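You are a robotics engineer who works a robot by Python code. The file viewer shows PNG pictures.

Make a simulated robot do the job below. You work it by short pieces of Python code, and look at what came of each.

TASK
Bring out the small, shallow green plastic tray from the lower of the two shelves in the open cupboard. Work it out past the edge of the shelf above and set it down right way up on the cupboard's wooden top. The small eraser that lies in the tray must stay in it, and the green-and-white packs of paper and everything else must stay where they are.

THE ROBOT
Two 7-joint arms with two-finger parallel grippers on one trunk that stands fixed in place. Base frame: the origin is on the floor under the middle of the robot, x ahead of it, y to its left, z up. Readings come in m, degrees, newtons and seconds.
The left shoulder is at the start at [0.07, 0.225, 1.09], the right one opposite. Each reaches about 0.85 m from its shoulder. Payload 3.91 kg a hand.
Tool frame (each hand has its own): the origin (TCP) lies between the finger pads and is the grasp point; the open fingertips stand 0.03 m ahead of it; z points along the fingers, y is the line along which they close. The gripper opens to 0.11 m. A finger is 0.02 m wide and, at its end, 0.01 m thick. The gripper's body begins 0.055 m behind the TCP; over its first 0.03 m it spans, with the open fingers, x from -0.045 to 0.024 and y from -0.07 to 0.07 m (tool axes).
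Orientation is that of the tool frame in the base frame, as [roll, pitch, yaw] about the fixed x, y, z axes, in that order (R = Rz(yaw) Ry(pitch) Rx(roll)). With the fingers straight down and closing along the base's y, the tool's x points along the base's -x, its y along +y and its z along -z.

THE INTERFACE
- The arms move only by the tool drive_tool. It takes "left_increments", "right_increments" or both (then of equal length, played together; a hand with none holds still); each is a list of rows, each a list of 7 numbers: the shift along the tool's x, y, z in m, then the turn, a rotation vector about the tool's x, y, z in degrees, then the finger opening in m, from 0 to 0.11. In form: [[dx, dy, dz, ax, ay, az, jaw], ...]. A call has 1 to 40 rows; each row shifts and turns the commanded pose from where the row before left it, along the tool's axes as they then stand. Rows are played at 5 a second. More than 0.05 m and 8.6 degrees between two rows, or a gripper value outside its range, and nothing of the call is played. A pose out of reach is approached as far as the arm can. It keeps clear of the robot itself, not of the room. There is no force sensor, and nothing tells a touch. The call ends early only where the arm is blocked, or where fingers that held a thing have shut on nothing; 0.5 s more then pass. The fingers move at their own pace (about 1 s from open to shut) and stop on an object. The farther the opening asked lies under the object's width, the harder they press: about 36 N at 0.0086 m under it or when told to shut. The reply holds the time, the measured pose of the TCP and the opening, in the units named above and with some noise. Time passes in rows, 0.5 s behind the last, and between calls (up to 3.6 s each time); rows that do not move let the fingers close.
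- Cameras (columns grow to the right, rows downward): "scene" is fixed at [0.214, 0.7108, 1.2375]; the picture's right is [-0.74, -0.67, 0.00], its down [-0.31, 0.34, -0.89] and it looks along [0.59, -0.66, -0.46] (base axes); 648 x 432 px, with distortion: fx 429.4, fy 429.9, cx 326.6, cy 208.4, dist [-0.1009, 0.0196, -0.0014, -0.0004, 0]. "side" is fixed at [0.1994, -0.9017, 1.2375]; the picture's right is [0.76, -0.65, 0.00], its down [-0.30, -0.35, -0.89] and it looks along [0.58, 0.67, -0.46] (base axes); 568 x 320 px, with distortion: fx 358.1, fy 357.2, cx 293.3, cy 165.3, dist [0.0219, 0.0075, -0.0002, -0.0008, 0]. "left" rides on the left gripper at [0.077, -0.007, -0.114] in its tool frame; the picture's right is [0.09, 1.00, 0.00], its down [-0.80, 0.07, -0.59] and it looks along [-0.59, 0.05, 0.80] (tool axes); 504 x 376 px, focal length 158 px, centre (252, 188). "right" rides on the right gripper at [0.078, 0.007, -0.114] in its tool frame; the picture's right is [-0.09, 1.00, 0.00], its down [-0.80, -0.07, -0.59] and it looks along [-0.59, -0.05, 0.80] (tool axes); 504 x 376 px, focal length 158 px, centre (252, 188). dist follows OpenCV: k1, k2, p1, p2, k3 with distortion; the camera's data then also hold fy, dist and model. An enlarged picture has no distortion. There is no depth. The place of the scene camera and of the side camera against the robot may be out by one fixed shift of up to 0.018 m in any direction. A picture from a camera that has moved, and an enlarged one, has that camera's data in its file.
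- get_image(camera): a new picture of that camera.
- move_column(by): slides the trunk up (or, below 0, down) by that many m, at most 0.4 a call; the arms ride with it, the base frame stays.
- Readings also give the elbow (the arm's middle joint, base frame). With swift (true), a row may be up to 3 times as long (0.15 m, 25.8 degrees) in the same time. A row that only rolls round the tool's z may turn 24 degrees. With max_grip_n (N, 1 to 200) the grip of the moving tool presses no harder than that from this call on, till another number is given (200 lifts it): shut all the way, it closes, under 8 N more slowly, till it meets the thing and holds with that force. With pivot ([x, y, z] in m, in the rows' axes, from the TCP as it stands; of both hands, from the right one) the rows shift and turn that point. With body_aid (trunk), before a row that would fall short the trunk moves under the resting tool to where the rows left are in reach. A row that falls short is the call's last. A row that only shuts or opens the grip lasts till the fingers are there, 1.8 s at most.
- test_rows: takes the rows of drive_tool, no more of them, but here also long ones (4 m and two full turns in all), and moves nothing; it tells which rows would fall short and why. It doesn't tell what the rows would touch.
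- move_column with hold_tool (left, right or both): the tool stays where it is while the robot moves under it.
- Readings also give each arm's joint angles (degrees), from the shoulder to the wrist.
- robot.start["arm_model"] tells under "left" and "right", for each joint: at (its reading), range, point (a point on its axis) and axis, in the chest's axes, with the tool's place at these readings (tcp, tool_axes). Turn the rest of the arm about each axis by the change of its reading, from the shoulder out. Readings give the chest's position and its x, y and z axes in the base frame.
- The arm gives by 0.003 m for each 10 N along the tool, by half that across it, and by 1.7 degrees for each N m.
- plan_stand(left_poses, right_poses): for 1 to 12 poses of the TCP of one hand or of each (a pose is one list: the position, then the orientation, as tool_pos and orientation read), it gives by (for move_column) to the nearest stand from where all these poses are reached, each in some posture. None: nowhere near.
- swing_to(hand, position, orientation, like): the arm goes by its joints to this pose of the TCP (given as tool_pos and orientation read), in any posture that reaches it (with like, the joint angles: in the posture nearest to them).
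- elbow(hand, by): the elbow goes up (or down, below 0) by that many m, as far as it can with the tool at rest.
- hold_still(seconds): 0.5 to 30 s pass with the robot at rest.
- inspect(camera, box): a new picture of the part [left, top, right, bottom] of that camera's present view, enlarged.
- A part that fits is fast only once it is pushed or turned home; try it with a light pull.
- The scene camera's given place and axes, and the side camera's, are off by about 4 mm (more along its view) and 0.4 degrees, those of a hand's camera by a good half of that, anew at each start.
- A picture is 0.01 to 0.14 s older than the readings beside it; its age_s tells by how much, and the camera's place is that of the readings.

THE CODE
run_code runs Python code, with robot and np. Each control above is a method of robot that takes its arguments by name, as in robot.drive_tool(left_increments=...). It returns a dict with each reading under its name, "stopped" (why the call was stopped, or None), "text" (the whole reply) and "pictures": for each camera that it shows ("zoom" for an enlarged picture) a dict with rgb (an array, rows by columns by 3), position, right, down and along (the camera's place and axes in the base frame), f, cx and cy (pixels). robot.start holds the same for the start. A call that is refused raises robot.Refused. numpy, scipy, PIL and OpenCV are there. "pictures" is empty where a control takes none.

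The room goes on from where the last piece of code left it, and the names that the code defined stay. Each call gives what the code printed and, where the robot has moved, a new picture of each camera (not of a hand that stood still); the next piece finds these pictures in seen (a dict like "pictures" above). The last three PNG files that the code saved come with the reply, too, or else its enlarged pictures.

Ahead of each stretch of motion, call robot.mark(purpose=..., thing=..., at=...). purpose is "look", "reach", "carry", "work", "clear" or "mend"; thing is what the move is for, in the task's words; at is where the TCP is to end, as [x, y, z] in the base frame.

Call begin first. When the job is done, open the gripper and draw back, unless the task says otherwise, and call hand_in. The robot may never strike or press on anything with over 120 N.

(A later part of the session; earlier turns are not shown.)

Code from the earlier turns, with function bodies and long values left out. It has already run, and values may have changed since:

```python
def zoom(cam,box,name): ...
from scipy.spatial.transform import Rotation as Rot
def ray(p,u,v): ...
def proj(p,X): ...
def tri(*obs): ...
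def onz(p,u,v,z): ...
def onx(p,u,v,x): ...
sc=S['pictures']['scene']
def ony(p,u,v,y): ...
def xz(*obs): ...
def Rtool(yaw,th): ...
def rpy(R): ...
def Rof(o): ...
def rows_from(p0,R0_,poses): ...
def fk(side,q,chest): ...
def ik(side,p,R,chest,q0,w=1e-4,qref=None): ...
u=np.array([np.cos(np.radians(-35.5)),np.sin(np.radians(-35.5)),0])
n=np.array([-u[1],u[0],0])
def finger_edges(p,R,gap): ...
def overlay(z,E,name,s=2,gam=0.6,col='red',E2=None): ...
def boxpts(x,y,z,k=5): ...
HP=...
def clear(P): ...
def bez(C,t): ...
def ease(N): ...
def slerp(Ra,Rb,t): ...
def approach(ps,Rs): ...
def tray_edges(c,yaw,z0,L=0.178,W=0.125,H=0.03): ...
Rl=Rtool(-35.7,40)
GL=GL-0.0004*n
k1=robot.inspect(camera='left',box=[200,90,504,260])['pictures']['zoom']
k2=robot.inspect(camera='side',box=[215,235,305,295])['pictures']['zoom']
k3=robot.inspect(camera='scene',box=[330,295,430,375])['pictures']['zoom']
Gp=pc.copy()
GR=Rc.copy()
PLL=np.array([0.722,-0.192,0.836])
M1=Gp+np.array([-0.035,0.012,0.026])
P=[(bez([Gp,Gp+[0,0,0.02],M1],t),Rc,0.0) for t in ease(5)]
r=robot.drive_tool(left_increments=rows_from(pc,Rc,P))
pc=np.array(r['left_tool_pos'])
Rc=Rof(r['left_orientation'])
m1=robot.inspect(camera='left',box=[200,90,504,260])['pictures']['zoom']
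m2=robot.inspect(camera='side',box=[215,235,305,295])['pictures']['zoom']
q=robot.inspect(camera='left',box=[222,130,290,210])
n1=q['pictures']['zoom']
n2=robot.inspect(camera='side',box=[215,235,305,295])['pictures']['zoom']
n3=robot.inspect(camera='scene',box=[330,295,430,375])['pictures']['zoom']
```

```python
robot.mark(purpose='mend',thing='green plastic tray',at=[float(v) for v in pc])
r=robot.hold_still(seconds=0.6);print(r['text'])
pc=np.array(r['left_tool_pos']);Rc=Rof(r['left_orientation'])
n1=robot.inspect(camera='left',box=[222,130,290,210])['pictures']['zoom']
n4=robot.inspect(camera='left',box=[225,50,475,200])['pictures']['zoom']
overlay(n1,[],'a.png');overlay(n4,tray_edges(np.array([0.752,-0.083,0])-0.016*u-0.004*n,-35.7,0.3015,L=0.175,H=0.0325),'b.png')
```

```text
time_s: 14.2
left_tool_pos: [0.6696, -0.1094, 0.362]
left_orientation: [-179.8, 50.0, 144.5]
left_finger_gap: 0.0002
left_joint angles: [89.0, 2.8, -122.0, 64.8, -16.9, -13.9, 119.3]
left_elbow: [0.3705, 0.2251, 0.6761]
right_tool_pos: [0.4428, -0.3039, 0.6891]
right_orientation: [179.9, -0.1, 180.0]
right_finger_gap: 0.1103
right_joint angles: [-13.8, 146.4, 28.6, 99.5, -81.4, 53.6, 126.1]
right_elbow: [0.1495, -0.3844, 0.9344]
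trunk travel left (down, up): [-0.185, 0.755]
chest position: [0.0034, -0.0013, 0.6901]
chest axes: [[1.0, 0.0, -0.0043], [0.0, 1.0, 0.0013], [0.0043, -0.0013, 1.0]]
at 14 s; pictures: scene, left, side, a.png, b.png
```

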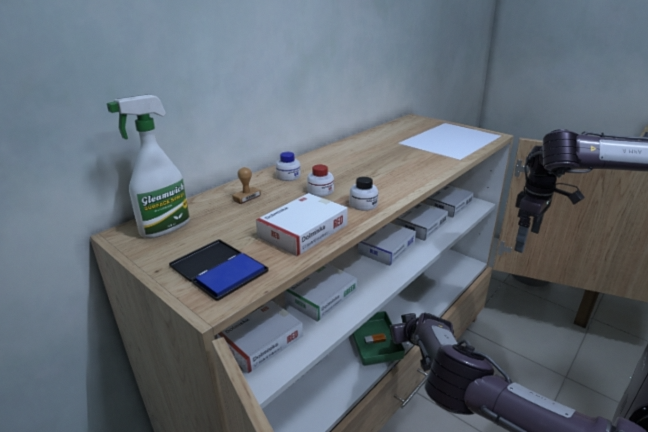

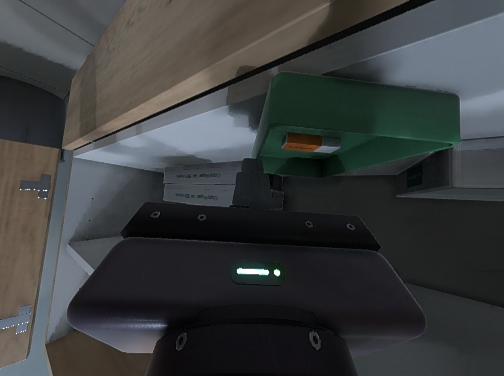

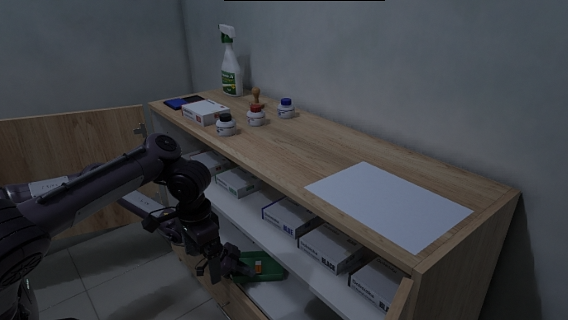

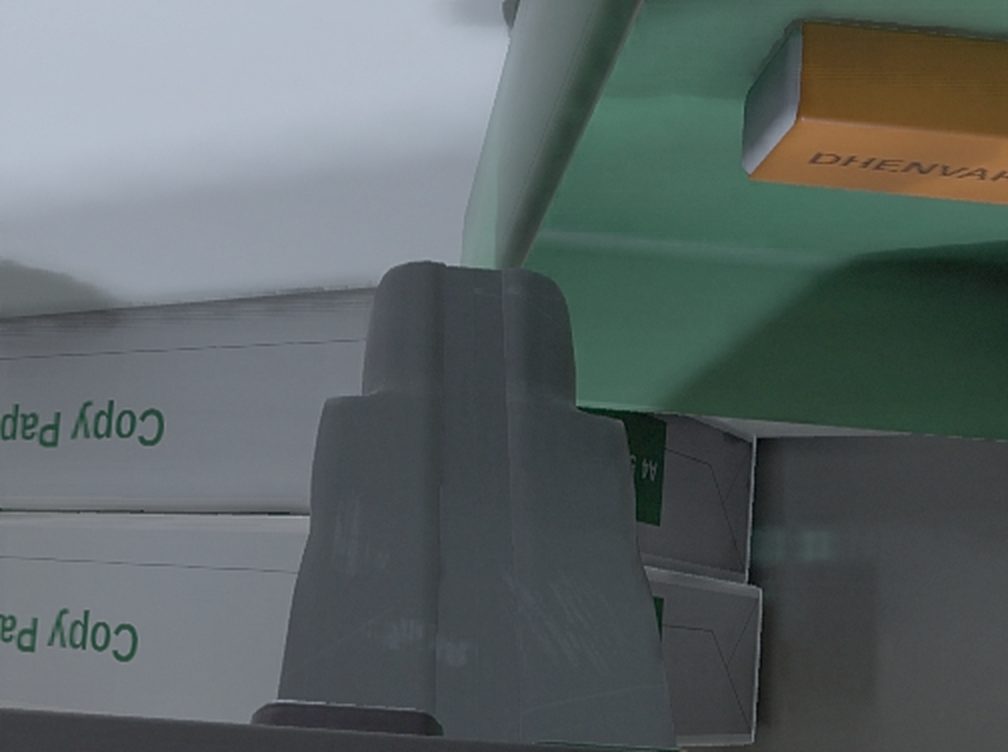

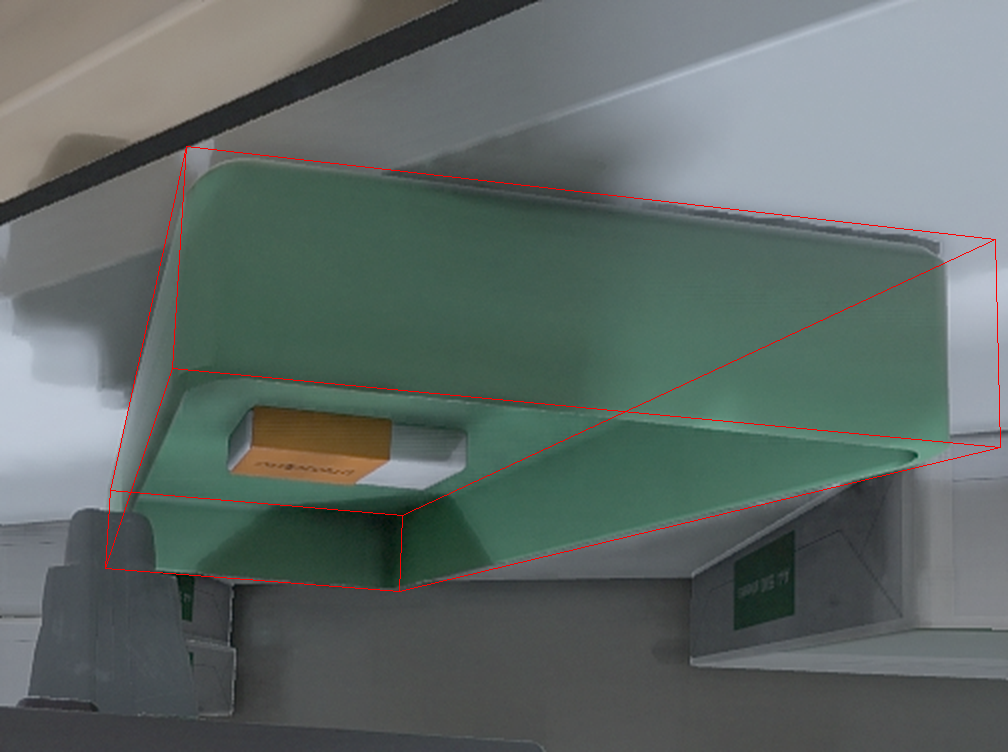

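```python
W=[onz(n1,a_/2,b_/2,0.334) for a_,b_ in ((497,262),(531,262),(608,2),(643,2))]
print([(round((X-GL)@u,4),round((X-GL)@n,4)) for X in W])
wn=np.mean([(X-GL)@n for X in W[:2]])
G2=GL-0.016*u+wn*n;G2[2]=0.3362
print(G2,(G2-pc)@n)
assert 0.002<(G2-pc)@n<0.006
R2=Rtool(-35.9,40)
P=[(pc,Rc,0.016)]+[(bez([pc,pc+((G2-pc)@n)*n+0.4*(G2-pc-((G2-pc)@n)*n),G2],t),slerp(Rc,R2,t),0.016) for t in ease(5)]+[(G2,R2,0.0)]*9
robot.mark(purpose='mend',thing='green plastic tray',at=[float(v) for v in G2])
rows=np.round(rows_from(pc,Rc,P),6).tolist()
r=robot.drive_tool(left_increments=rows);print(r['text'])
pc=np.array(r['left_tool_pos']);Rc=Rof(r['left_orientation'])
k1=robot.inspect(camera='left',box=[200,90,504,260])['pictures']['zoom']
k2=robot.inspect(camera='side',box=[215,235,305,295])['pictures']['zoom']
k4=robot.inspect(camera='left',box=[222,130,290,210])['pictures']['zoom']
overlay(k1,[],'a.png');overlay(k2,[],'b.png',gam=0.45);overlay(k4,[],'c.png')
```

```text
[(np.float64(-0.0082), np.float64(-0.0059)), (np.float64(-0.0094), np.float64(-0.0022)), (np.float64(-0.0766), np.float64(-0.0038)), (np.float64(-0.0771), np.float64(-0.0016))]
[ 0.6863 -0.1165  0.3362] 0.003916839373480008
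time_s: 18.7
left_tool_pos: [0.6843, -0.1165, 0.3356]
left_orientation: [179.6, 49.8, 144.1]
left_finger_gap: 0.0022
left_joint angles: [84.1, -1.5, -122.5, 54.8, -15.1, -10.8, 116.7]
left_elbow: [0.3681, 0.2003, 0.6468]
right_tool_pos: [0.4428, -0.3039, 0.6891]
right_orientation: [179.9, -0.1, 180.0]
right_finger_gap: 0.1103
right_joint angles: [-13.8, 146.4, 28.6, 99.5, -81.4, 53.6, 126.1]
right_elbow: [0.1495, -0.3844, 0.9344]
left joints allow a turn about the tool's z of: [310.0, -160.0]
trunk travel left (down, up): [-0.185, 0.755]
chest position: [0.0034, -0.0014, 0.6901]
chest axes: [[1.0, 0.0, -0.0044], [0.0, 1.0, 0.0014], [0.0044, -0.0014, 1.0]]
at 19 s; pictures: scene, left, side, a.png, b.png, c.png
```

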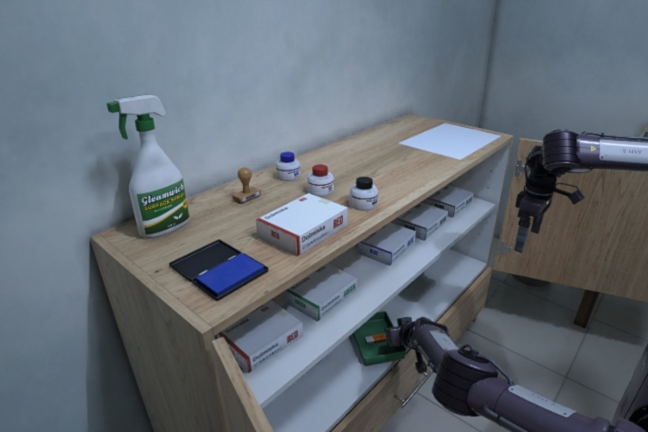

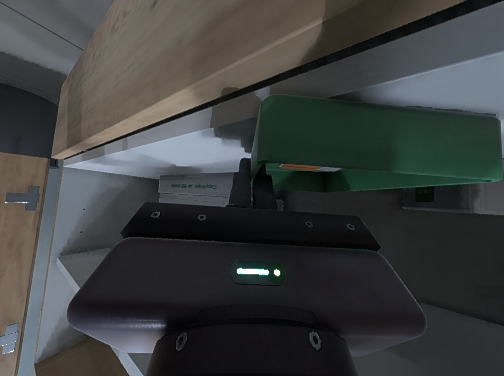

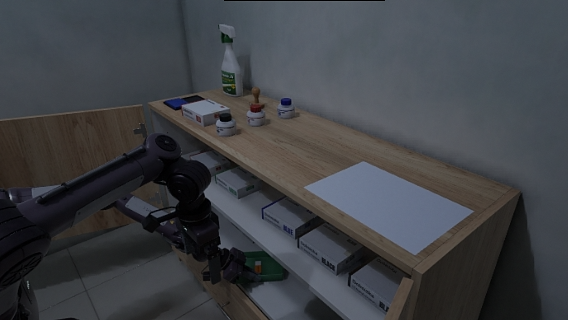

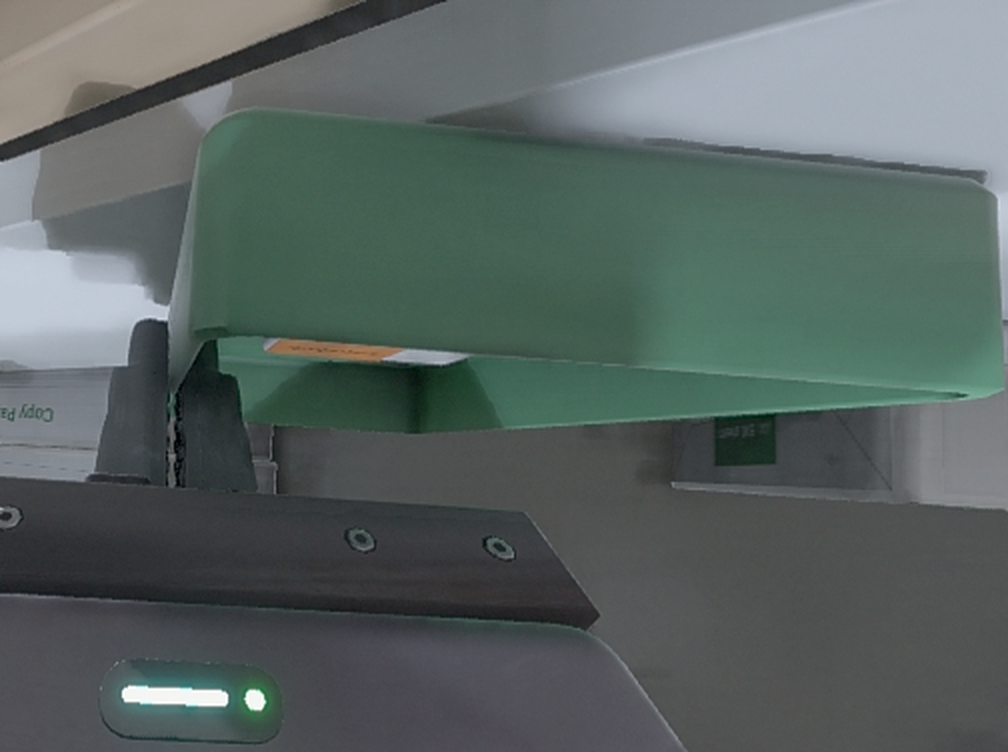

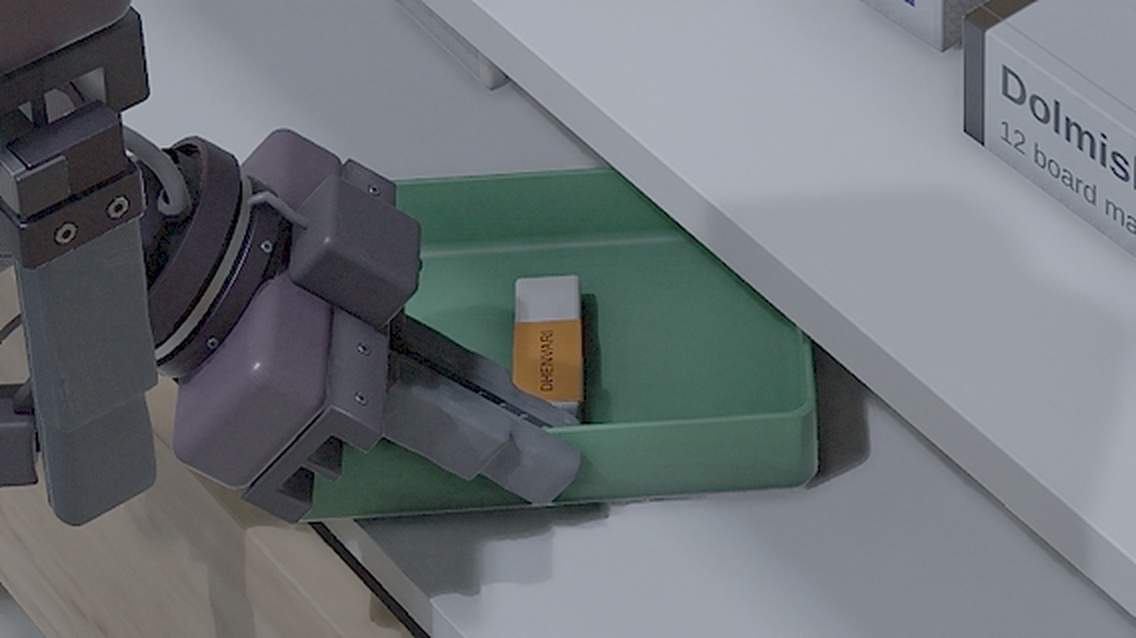

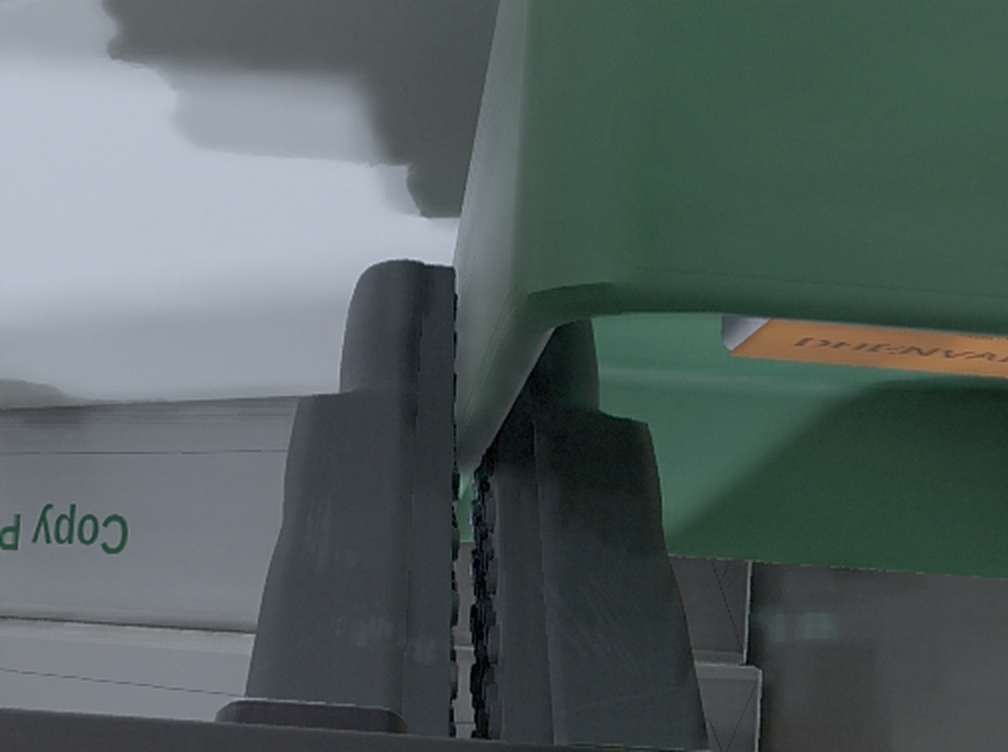

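```python
Gp=pc.copy();GR=Rc.copy()
robot.mark(purpose='carry',thing='green plastic tray',at=[float(v) for v in PLL])
P=[(Gp+[0,0,h],Rc,0.0) for h in (0.002,0.004,0.005,0.0055,0.006)]
r=robot.drive_tool(left_increments=np.round(rows_from(pc,Rc,P),6).tolist());print(r['text'])
pc=np.array(r['left_tool_pos']);Rc=Rof(r['left_orientation'])
m1=robot.inspect(camera='left',box=[200,90,504,260])['pictures']['zoom']
m2=robot.inspect(camera='side',box=[215,235,305,295])['pictures']['zoom']
m4=robot.inspect(camera='left',box=[222,130,290,210])['pictures']['zoom']
overlay(m1,[],'a.png');overlay(m2,[],'b.png',gam=0.45);overlay(m4,[],'c.png')
```

```text
time_s: 20.0
left_tool_pos: [0.6847, -0.116, 0.3429]
left_orientation: [179.5, 49.8, 143.9]
left_finger_gap: 0.0022
left_joint angles: [85.0, -1.0, -121.9, 56.1, -15.9, -11.1, 116.8]
left_elbow: [0.3669, 0.2023, 0.655]
right_tool_pos: [0.4428, -0.3039, 0.6891]
right_orientation: [179.9, -0.1, 180.0]
right_finger_gap: 0.1103
right_joint angles: [-13.7, 146.4, 28.6, 99.5, -81.4, 53.6, 126.1]
right_elbow: [0.1495, -0.3844, 0.9344]
left joints allow a turn about the tool's z of: [310.0, -160.0]
trunk travel left (down, up): [-0.185, 0.755]
chest position: [0.0035, -0.0014, 0.6901]
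chest axes: [[1.0, 0.0, -0.0045], [0.0, 1.0, 0.0014], [0.0045, -0.0014, 1.0]]
at 20 s; pictures: scene, left, side, a.png, b.png, c.png
```

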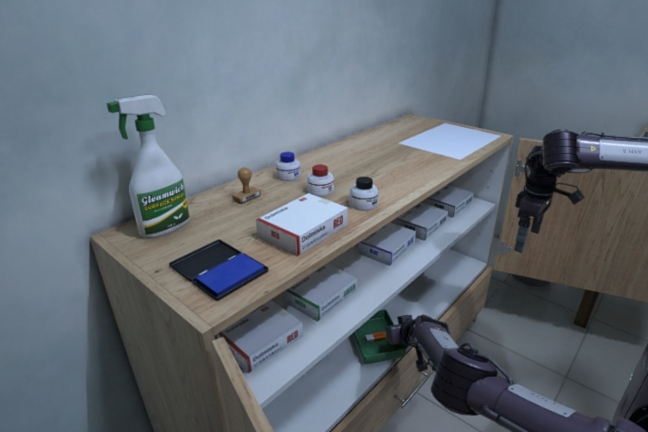

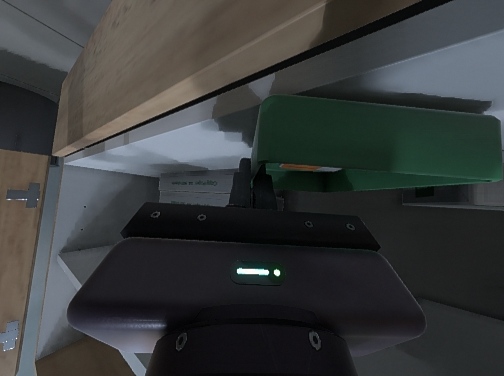

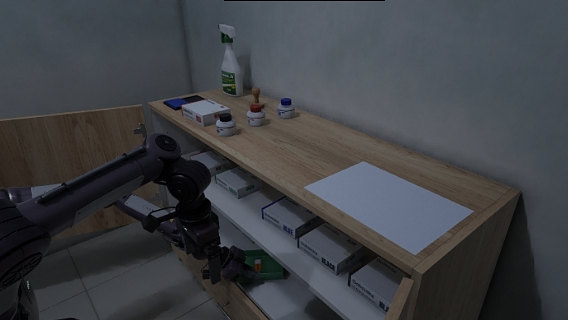

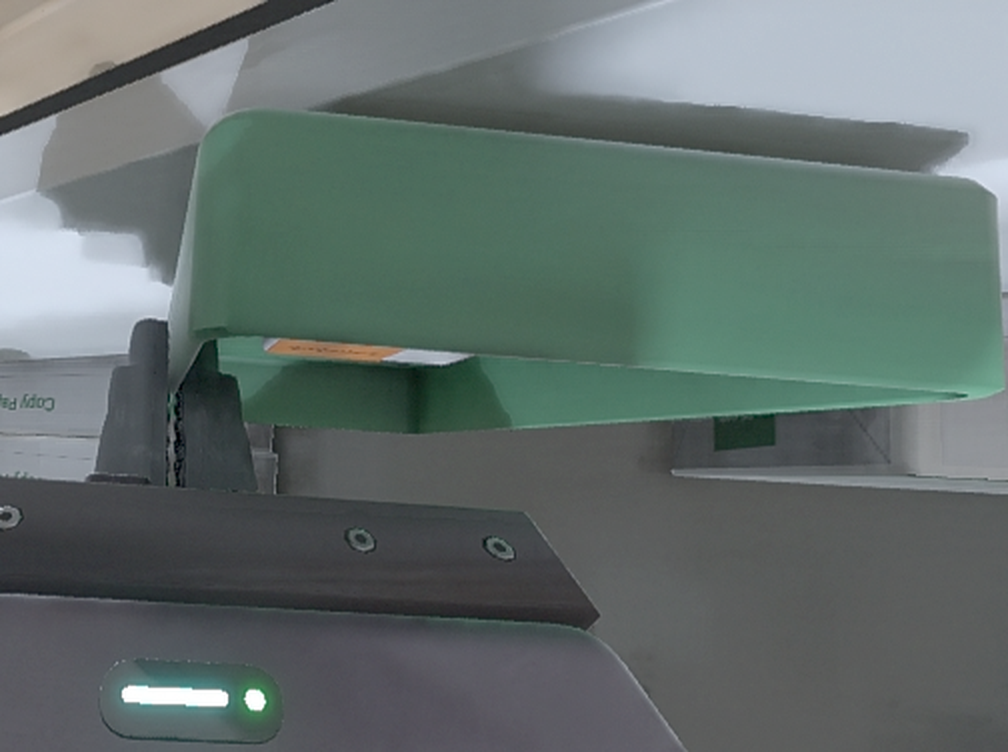

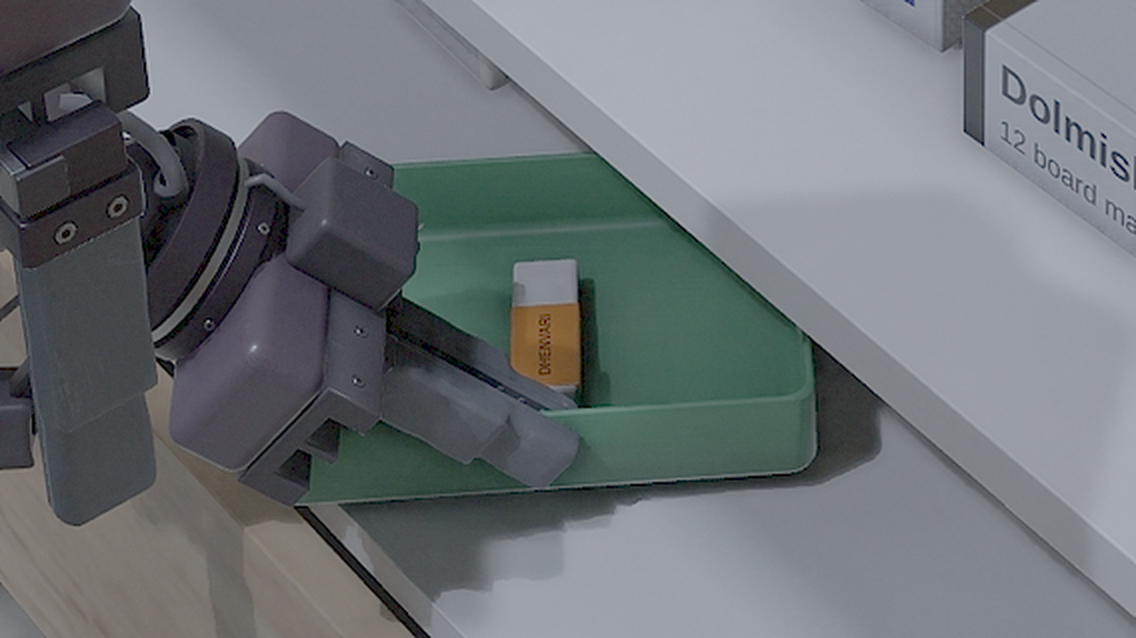

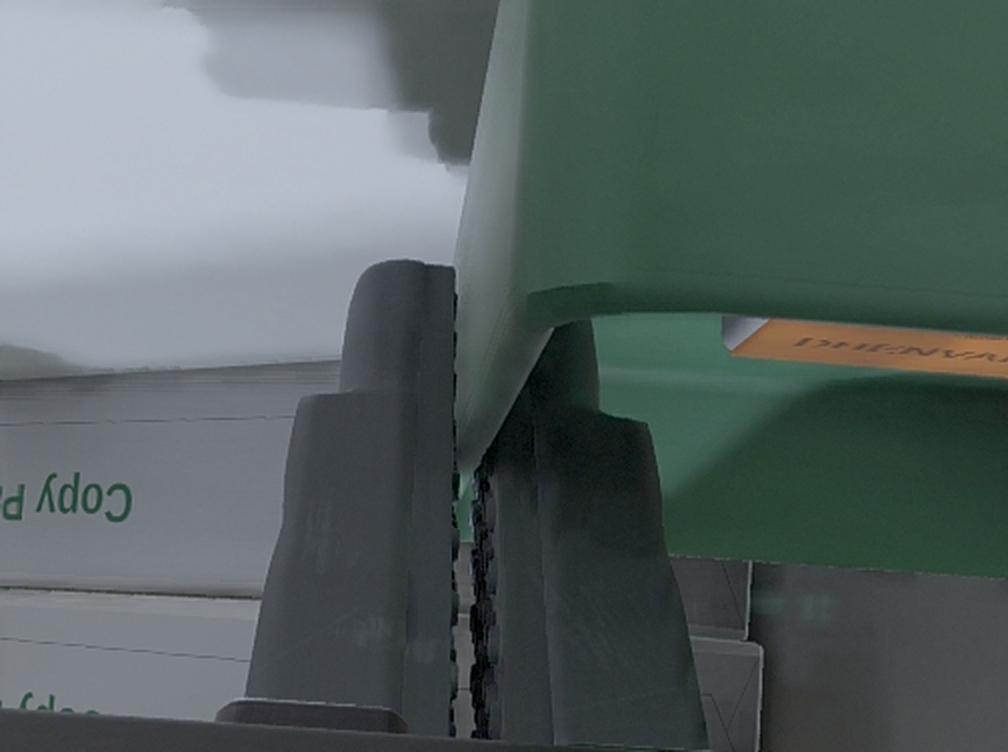

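```python
print('left door top edge',onz(sc,436/2,680/2,0.8),onz(sc,535/2,860/2,0.8))
yaw_g=np.degrees(np.arctan2(-GR[0,1],GR[1,1]));print(yaw_g)
ug=np.array([np.cos(np.radians(yaw_g)),np.sin(np.radians(yaw_g)),0]);ng=np.array([-ug[1],ug[0],0])
TP=np.array([GR.T@(a_*ug+b_*ng+np.array([0,0,c_])) for a_,b_,c_ in boxpts((-0.069,0.109),(-0.002,0.123),(-0.0345,-0.001),7)])
TC=GR.T@(0.02*ug+0.061*ng+np.array([0,0,-0.0345]))
ALL=np.vstack([HP,TP])
def Rz(a): return Rot.from_euler('z',a,degrees=True).as_matrix()
def by_len(C,ts):
    s=np.linspace(0,1,400);X=np.array([bez(C,t) for t in s]);L=np.r_[0,np.cumsum(np.linalg.norm(np.diff(X,axis=0),axis=1))]
    return [bez(C,np.interp(t*L[-1],L,s)) for t in ts]
for up in (0.34,0.4):
    OUTP=np.array([0.44,-0.10,0.885-up])
    Pout=[(p,GR,0.0) for p in by_len([pc,pc+[-0.12,0.01,0.04],np.array([0.44,-0.10,0.36]),OUTP],ease(20))]
    print(up,clear(np.vstack([p+ALL@R.T for p,R,j in Pout[4:]])),'far x',(OUTP+TP@GR.T)[:,0].max())
    for dy in (0,-6):
      for cen in [(0.78,-0.15),(0.785,-0.158),(0.795,-0.165)]:
        RP=Rz(dy)@GR
        PL_=np.array([cen[0],cen[1],0.80])-RP@TC
        o=np.array([0,0,up])
        PP=Pout+[(np.array([0.6,-0.17,0.885])-o,RP,0.0),(PL_+[0,0,0.03]-o,RP,0.0),(PL_-o,RP,0.0)]
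        print(up,dy,cen,PL_,robot.test_rows(left_increments=rows_from(pc,Rc,PP))['text'][:150])
```

```text
left door top edge [0.6216 0.4842 0.8   ] [0.4641 0.5311 0.8   ]
-35.59447952065601
0.34 {'top': 0.241, 'upper': 0.058, 'lower': 0.021, 'handle': 0.082} far x 0.6002255849649442
0.34 0 (0.78, -0.15) [ 0.7282 -0.188   0.8345] every row is in reach
0.34 0 (0.785, -0.158) [ 0.7332 -0.196   0.8345] left hand would fall short: row 23 (row 23: the arm would meet the robot's body; short by 0.016 m and 0.0 degrees; another posture of the arm reaches 
0.34 0 (0.795, -0.165) [ 0.7432 -0.203   0.8345] left hand would fall short: row 22, 23 (row 22: the arm would meet the robot's body; short by 0.014 m and 0.0 degrees; no clear posture reaches the la
0.34 -6 (0.78, -0.15) [ 0.7245 -0.1823  0.8345] every row is in reach
0.34 -6 (0.785, -0.158) [ 0.7295 -0.1903  0.8345] every row is in reach
0.34 -6 (0.795, -0.165) [ 0.7395 -0.1973  0.8345] left hand would fall short: row 22, 23 (row 22: the arm would meet the robot's body; short by 0.005 m and 0.0 degrees; no clear posture reaches the la
0.4 {'top': 0.26, 'upper': 0.073, 'lower': 0.02, 'handle': 0.081} far x 0.6002255849649442
0.4 0 (0.78, -0.15) [ 0.7282 -0.188   0.8345] every row is in reach
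0.4 0 (0.785, -0.158) [ 0.7332 -0.196   0.8345] left hand would fall short: row 22, 23 (row 22: the arm would meet the robot's body; short by 0.004 m and 0.0 degrees; the last pose is in reach with 
0.4 0 (0.795, -0.165) [ 0.7432 -0.203   0.8345] left hand would fall short: row 22, 23 (row 22: the arm would meet the robot's body; short by 0.017 m and 0.0 degrees; no clear posture reaches the la
0.4 -6 (0.78, -0.15) [ 0.7245 -0.1823  0.8345] every row is in reach
0.4 -6 (0.785, -0.158) [ 0.7295 -0.1903  0.8345] every row is in reach
0.4 -6 (0.795, -0.165) [ 0.7395 -0.1973  0.8345] left hand would fall short: row 22, 23 (row 22: the arm is stretched; short by 0.009 m and 0.0 degrees; no clear posture reaches the last pose from he
at 20 s; pictures: scene, side
```

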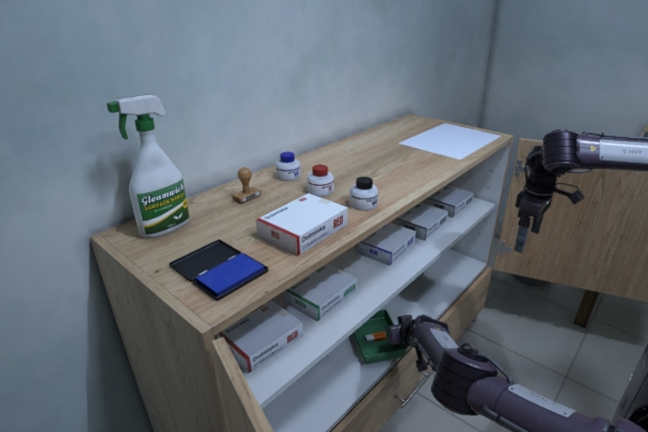

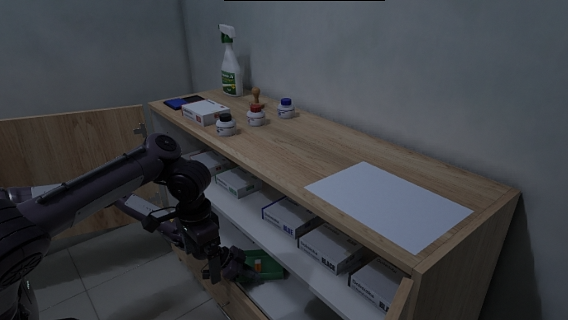

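```python
up=0.36
RP=Rz(-6)@GR
PLL=np.array([0.78,-0.15,0.80])-RP@TC
OUTP=np.array([0.44,-0.10,0.885-up])
Pout=[(p,GR,0.0) for p in by_len([pc,pc+[-0.12,0.01,0.04],np.array([0.44,-0.10,0.36]),OUTP],ease(20))]
print(clear(np.vstack([p+ALL@R.T for p,R,j in Pout[4:]])))
rows=np.round(rows_from(pc,Rc,Pout),6).tolist()
t=robot.test_rows(left_increments=rows);print(t['text']);assert 'every row' in t['text']
robot.mark(purpose='carry',thing='green plastic tray',at=[float(v) for v in PLL])
r=robot.drive_tool(left_increments=rows);print(r['text'])
pc=np.array(r['left_tool_pos']);Rc=Rof(r['left_orientation'])
print('far x',(pc+TP@Rc.T)[:,0].max())
m1=robot.inspect(camera='left',box=[200,90,504,260])['pictures']['zoom']
overlay(m1,[],'a.png')
rr=robot.get_image(camera='right')['pictures']['right']
c_=pc+Rc@TC
overlay(rr,tray_edges(c_,yaw_g,c_[2],L=0.175,H=0.0325),'b.png')
```

```text
{'top': 0.259, 'upper': 0.058, 'lower': 0.021, 'handle': 0.082}
every row is in reach
time_s: 24.4
left_tool_pos: [0.4389, -0.0976, 0.5251]
left_orientation: [179.6, 49.8, 144.1]
left_finger_gap: 0.0022
left_joint angles: [107.6, 16.4, -99.7, 121.4, -58.3, -34.7, 155.1]
left_elbow: [0.3516, 0.2889, 0.7787]
right_tool_pos: [0.4428, -0.3039, 0.6889]
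right_orientation: [179.9, -0.1, -179.9]
right_finger_gap: 0.1103
right_joint angles: [-13.8, 146.5, 28.6, 99.3, -81.4, 53.8, 125.9]
right_elbow: [0.1489, -0.3831, 0.9375]
left joints allow a turn about the tool's z of: [260.0, -30.0]
trunk travel left (down, up): [-0.185, 0.755]
chest position: [0.0029, -0.0012, 0.6891]
chest axes: [[1.0, 0.0, -0.0037], [0.0, 1.0, 0.0012], [0.0037, -0.0012, 1.0]]
far x 0.5991255849649442
at 24 s; pictures: scene, left, side, a.png, b.png
```

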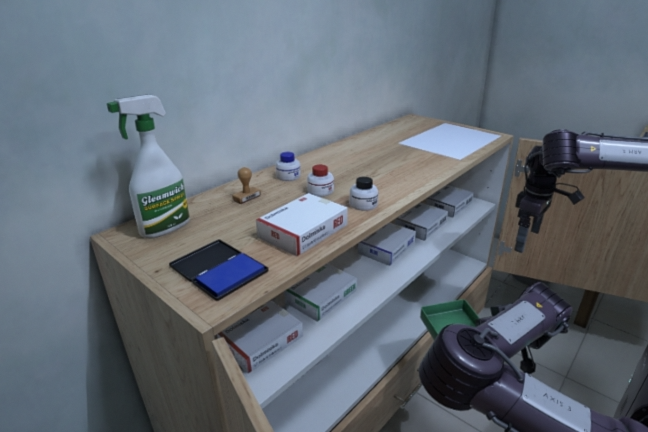

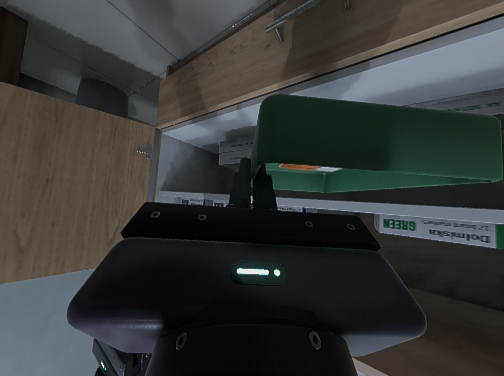

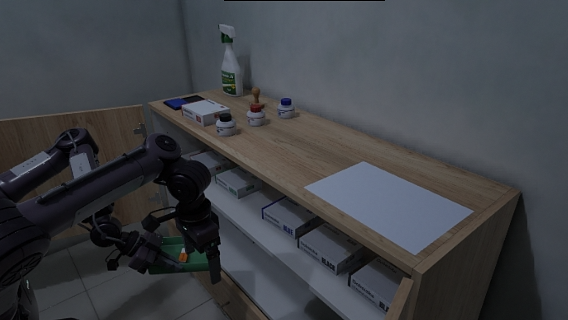

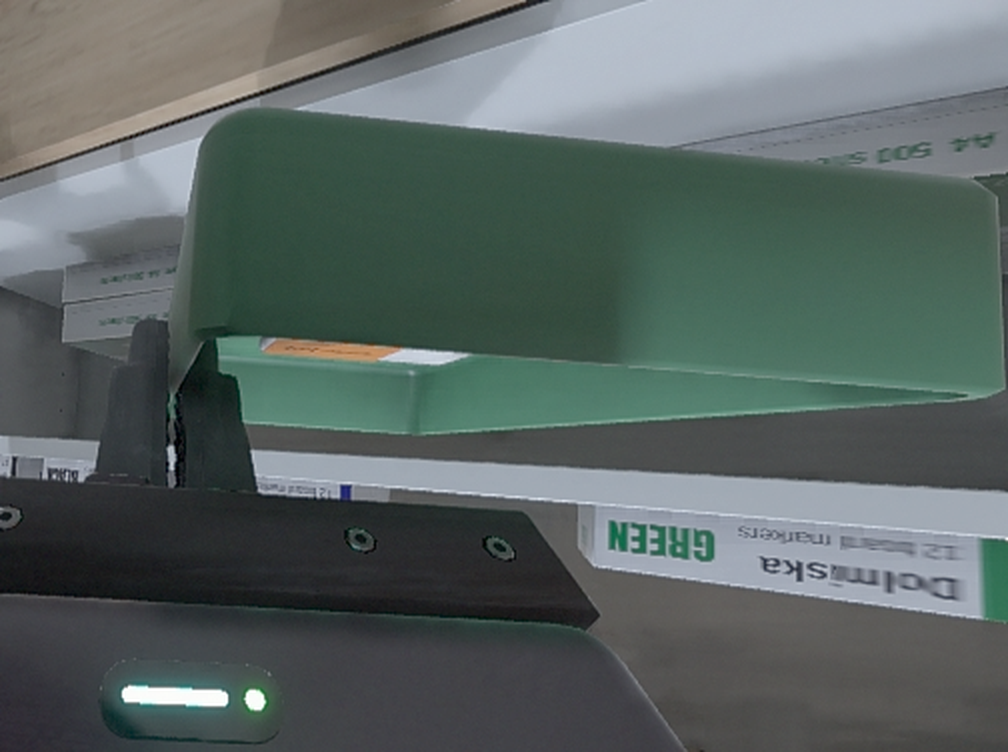

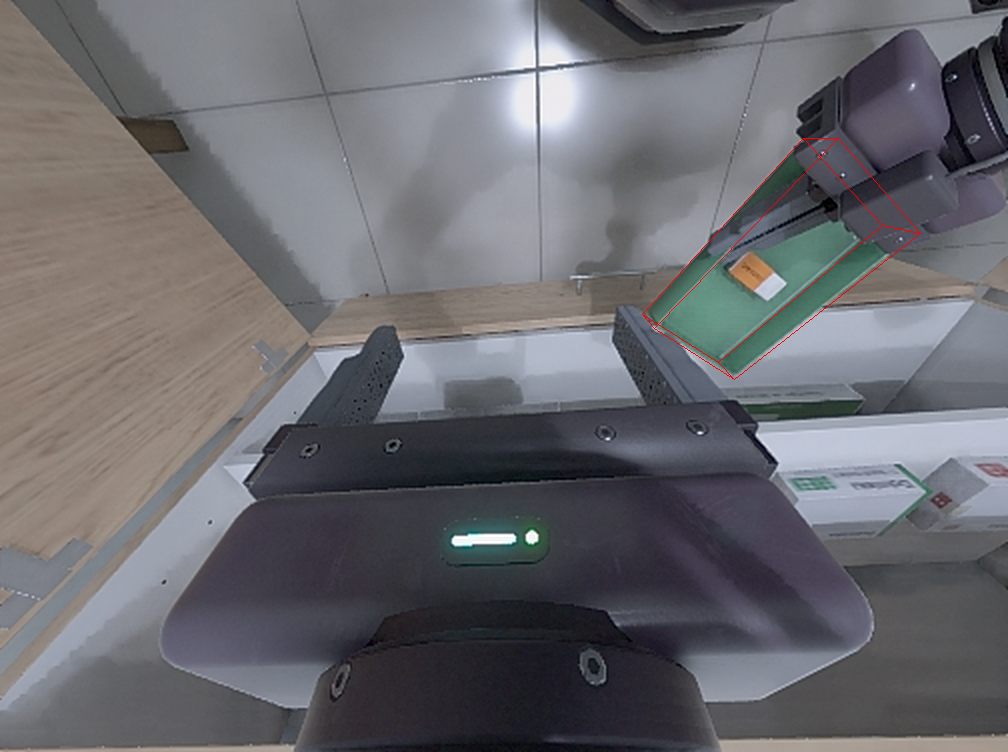

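```python
robot.mark(purpose='carry',thing='green plastic tray',at=[float(v) for v in PLL])
r=robot.move_column(by=up);print(r['text'])
pc=np.array(r['left_tool_pos']);Rc=Rof(r['left_orientation'])
m1=robot.inspect(camera='left',box=[100,60,504,260])['pictures']['zoom']
TOPE=[(np.array([0.651,-0.70,z_]),np.array([0.651,0.1,z_])) for z_ in (0.80,0.78)]+[(np.array([0.651,-0.70,.8]),np.array([1.04,-0.70,.8]))]
overlay(m1,TOPE,'a.png')
s1=robot.inspect(camera='side',box=[80,110,300,240])['pictures']['zoom']
c_=pc+Rc@TC
overlay(s1,tray_edges(c_,yaw_g,c_[2],L=0.175,H=0.0325)+TOPE,'b.png')
```

```text
time_s: 29.4
left_tool_pos: [0.4397, -0.0985, 0.8846]
left_orientation: [179.6, 49.8, 144.1]
left_finger_gap: 0.0022
left_joint angles: [107.0, 16.3, -99.3, 121.4, -58.7, -35.0, 155.0]
left_elbow: [0.3512, 0.2886, 1.1315]
right_tool_pos: [0.4428, -0.305, 1.0493]
right_orientation: [179.9, -0.1, -179.9]
right_finger_gap: 0.1103
right_joint angles: [-13.6, 146.4, 28.4, 99.6, -81.3, 53.7, 126.0]
right_elbow: [0.1472, -0.3814, 1.2955]
trunk travel left (down, up): [-0.545, 0.395]
chest position: [0.0038, -0.0008, 1.0495]
chest axes: [[1.0, 0.0, -0.0038], [0.0, 1.0, 0.0011], [0.0038, -0.0011, 1.0]]
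at 29 s; pictures: scene, right, left, side, a.png, b.png
```

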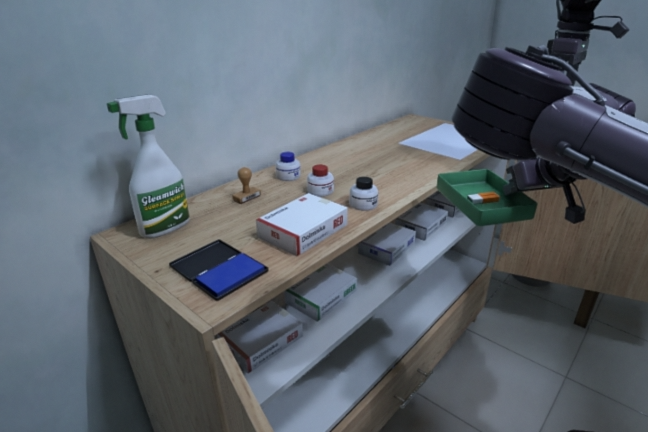

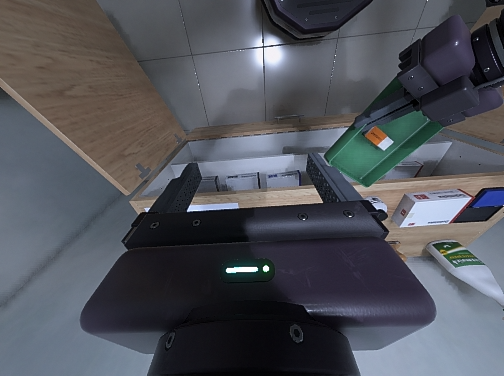

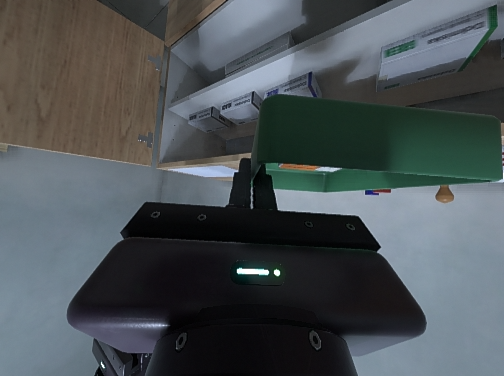

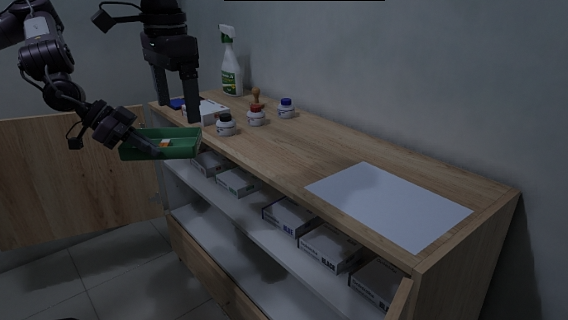

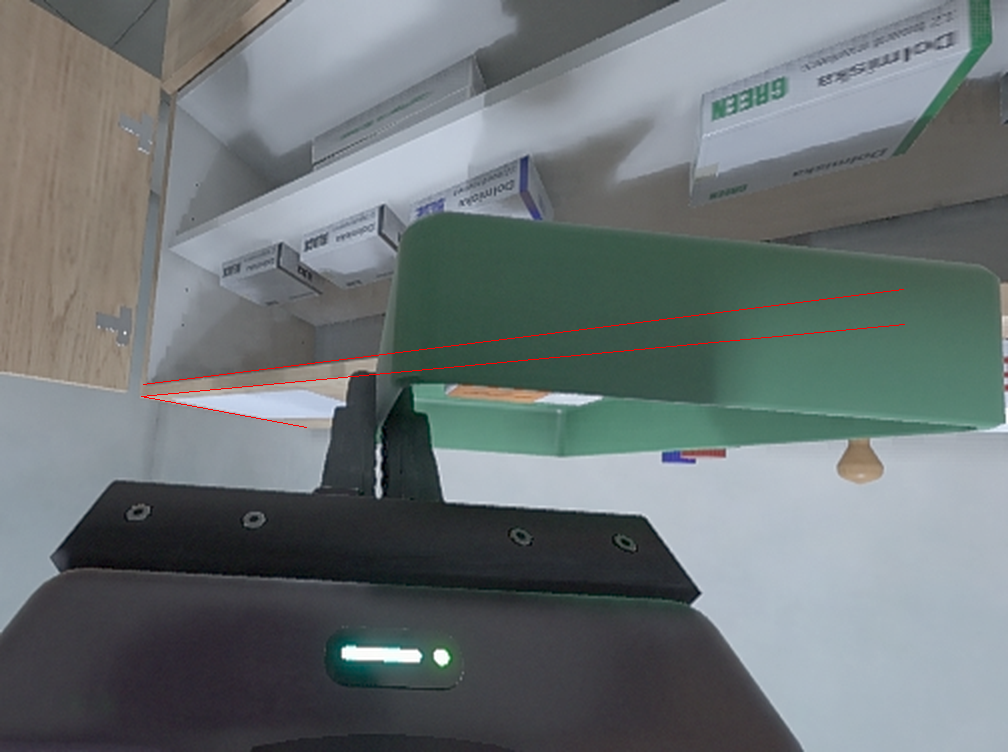

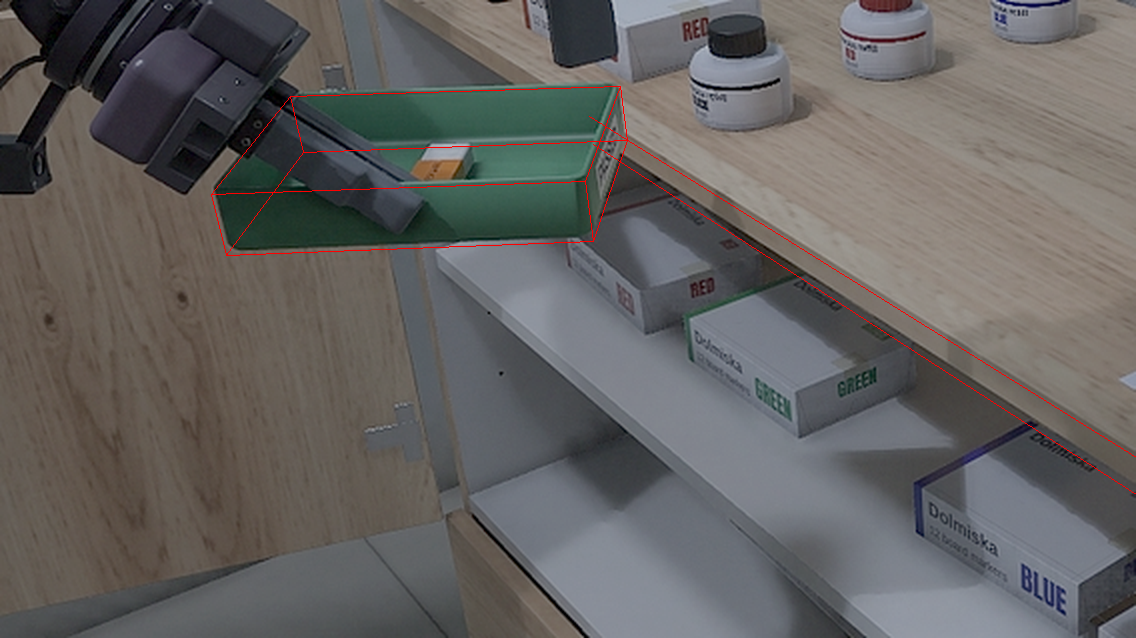

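```python
PLL[2]=0.834
ts=ease(24)
Ppl=[(p,slerp(Rc,RP,min(1,t/0.8)),0.0) for p,t in zip(by_len([pc,np.array([0.62,-0.18,0.888]),PLL+[0,0,0.055],PLL+[0,0,0.04],PLL],ts),ts)]
for p,R,j in Ppl[::2]+Ppl[-1:]:
    T=p+TP@R.T;H=p+HP@R.T;A_=np.vstack([T,H])
    print(p,clear(T)['top'],clear(H)['top'],round(min(np.linalg.norm(A_[:,:2]-b_,axis=1).min() for b_ in ([0.723,0.028],[0.843,0.04]))-0.029,3))
T=PLL+TP@RP.T;print(T.min(0),T.max(0))
rows=np.round(rows_from(pc,Rc,Ppl),6).tolist()
t=robot.test_rows(left_increments=rows);print(t['text']);assert 'every row' in t['text']
assert min(clear(p+HP@R.T)['top'] for p,R,j in Ppl)>=0.005
robot.mark(purpose='carry',thing='green plastic tray',at=[float(v) for v in PLL])
r=robot.drive_tool(left_increments=rows);print(r['text'])
pc=np.array(r['left_tool_pos']);Rc=Rof(r['left_orientation'])
m1=robot.inspect(camera='left',box=[200,90,504,260])['pictures']['zoom']
s1=robot.inspect(camera='side',box=[220,115,340,185])['pictures']['zoom']
s2=robot.inspect(camera='scene',box=[335,130,445,205])['pictures']['zoom']
overlay(m1,[],'a.png');overlay(s1,[],'b.png');overlay(s2,[],'c.png',gam=0.8)
```

```text
[ 0.441  -0.0991  0.8846] 0.071 0.186 0.123
[ 0.4511 -0.1036  0.8848] 0.064 0.177 0.118
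[ 0.4709 -0.1121  0.8852] 0.054 0.16 0.111
[ 0.499  -0.1235  0.8856] 0.051 0.135 0.104
[ 0.5338 -0.1365  0.8861] 0.052 0.107 0.094
[ 0.5731 -0.1496  0.8863] 0.052 0.077 0.081
[ 0.6144 -0.1616  0.8859] 0.051 0.06 0.063
[ 0.6546 -0.1714  0.8841] 0.05 0.057 0.044
[ 0.6908 -0.1783  0.8793] 0.045 0.052 0.039
[ 0.7175 -0.1818  0.8664] 0.032 0.039 0.047
[ 0.7243 -0.1823  0.8465] 0.012 0.019 0.05
[ 0.7245 -0.1823  0.8354] 0.001 0.008 0.05
[ 0.7245 -0.1823  0.834 ] 0.0 0.007 0.05
[ 0.6716 -0.2562  0.7995] [ 0.8877 -0.0445  0.833 ]
every row is in reach
time_s: 34.4
left_tool_pos: [0.7247, -0.1843, 0.8385]
left_orientation: [179.8, 49.8, 138.1]
left_finger_gap: 0.0022
left_joint angles: [91.6, -12.5, -108.6, 36.0, -30.3, 4.3, 107.3]
left_elbow: [0.3632, 0.1395, 1.0533]
right_tool_pos: [0.4426, -0.3051, 1.0491]
right_orientation: [179.9, 0.0, -179.9]
right_finger_gap: 0.1103
right_joint angles: [-13.4, 146.5, 28.5, 99.7, -81.5, 53.8, 126.1]
right_elbow: [0.1461, -0.3821, 1.2945]
left joints allow a turn about the tool's z of: [310.0, -140.0]
trunk travel left (down, up): [-0.545, 0.395]
chest position: [0.0038, -0.0013, 1.0494]
chest axes: [[1.0, 0.0, -0.0036], [0.0, 1.0, 0.0015], [0.0036, -0.0015, 1.0]]
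at 34 s; pictures: scene, left, side, a.png, b.png, c.png
```

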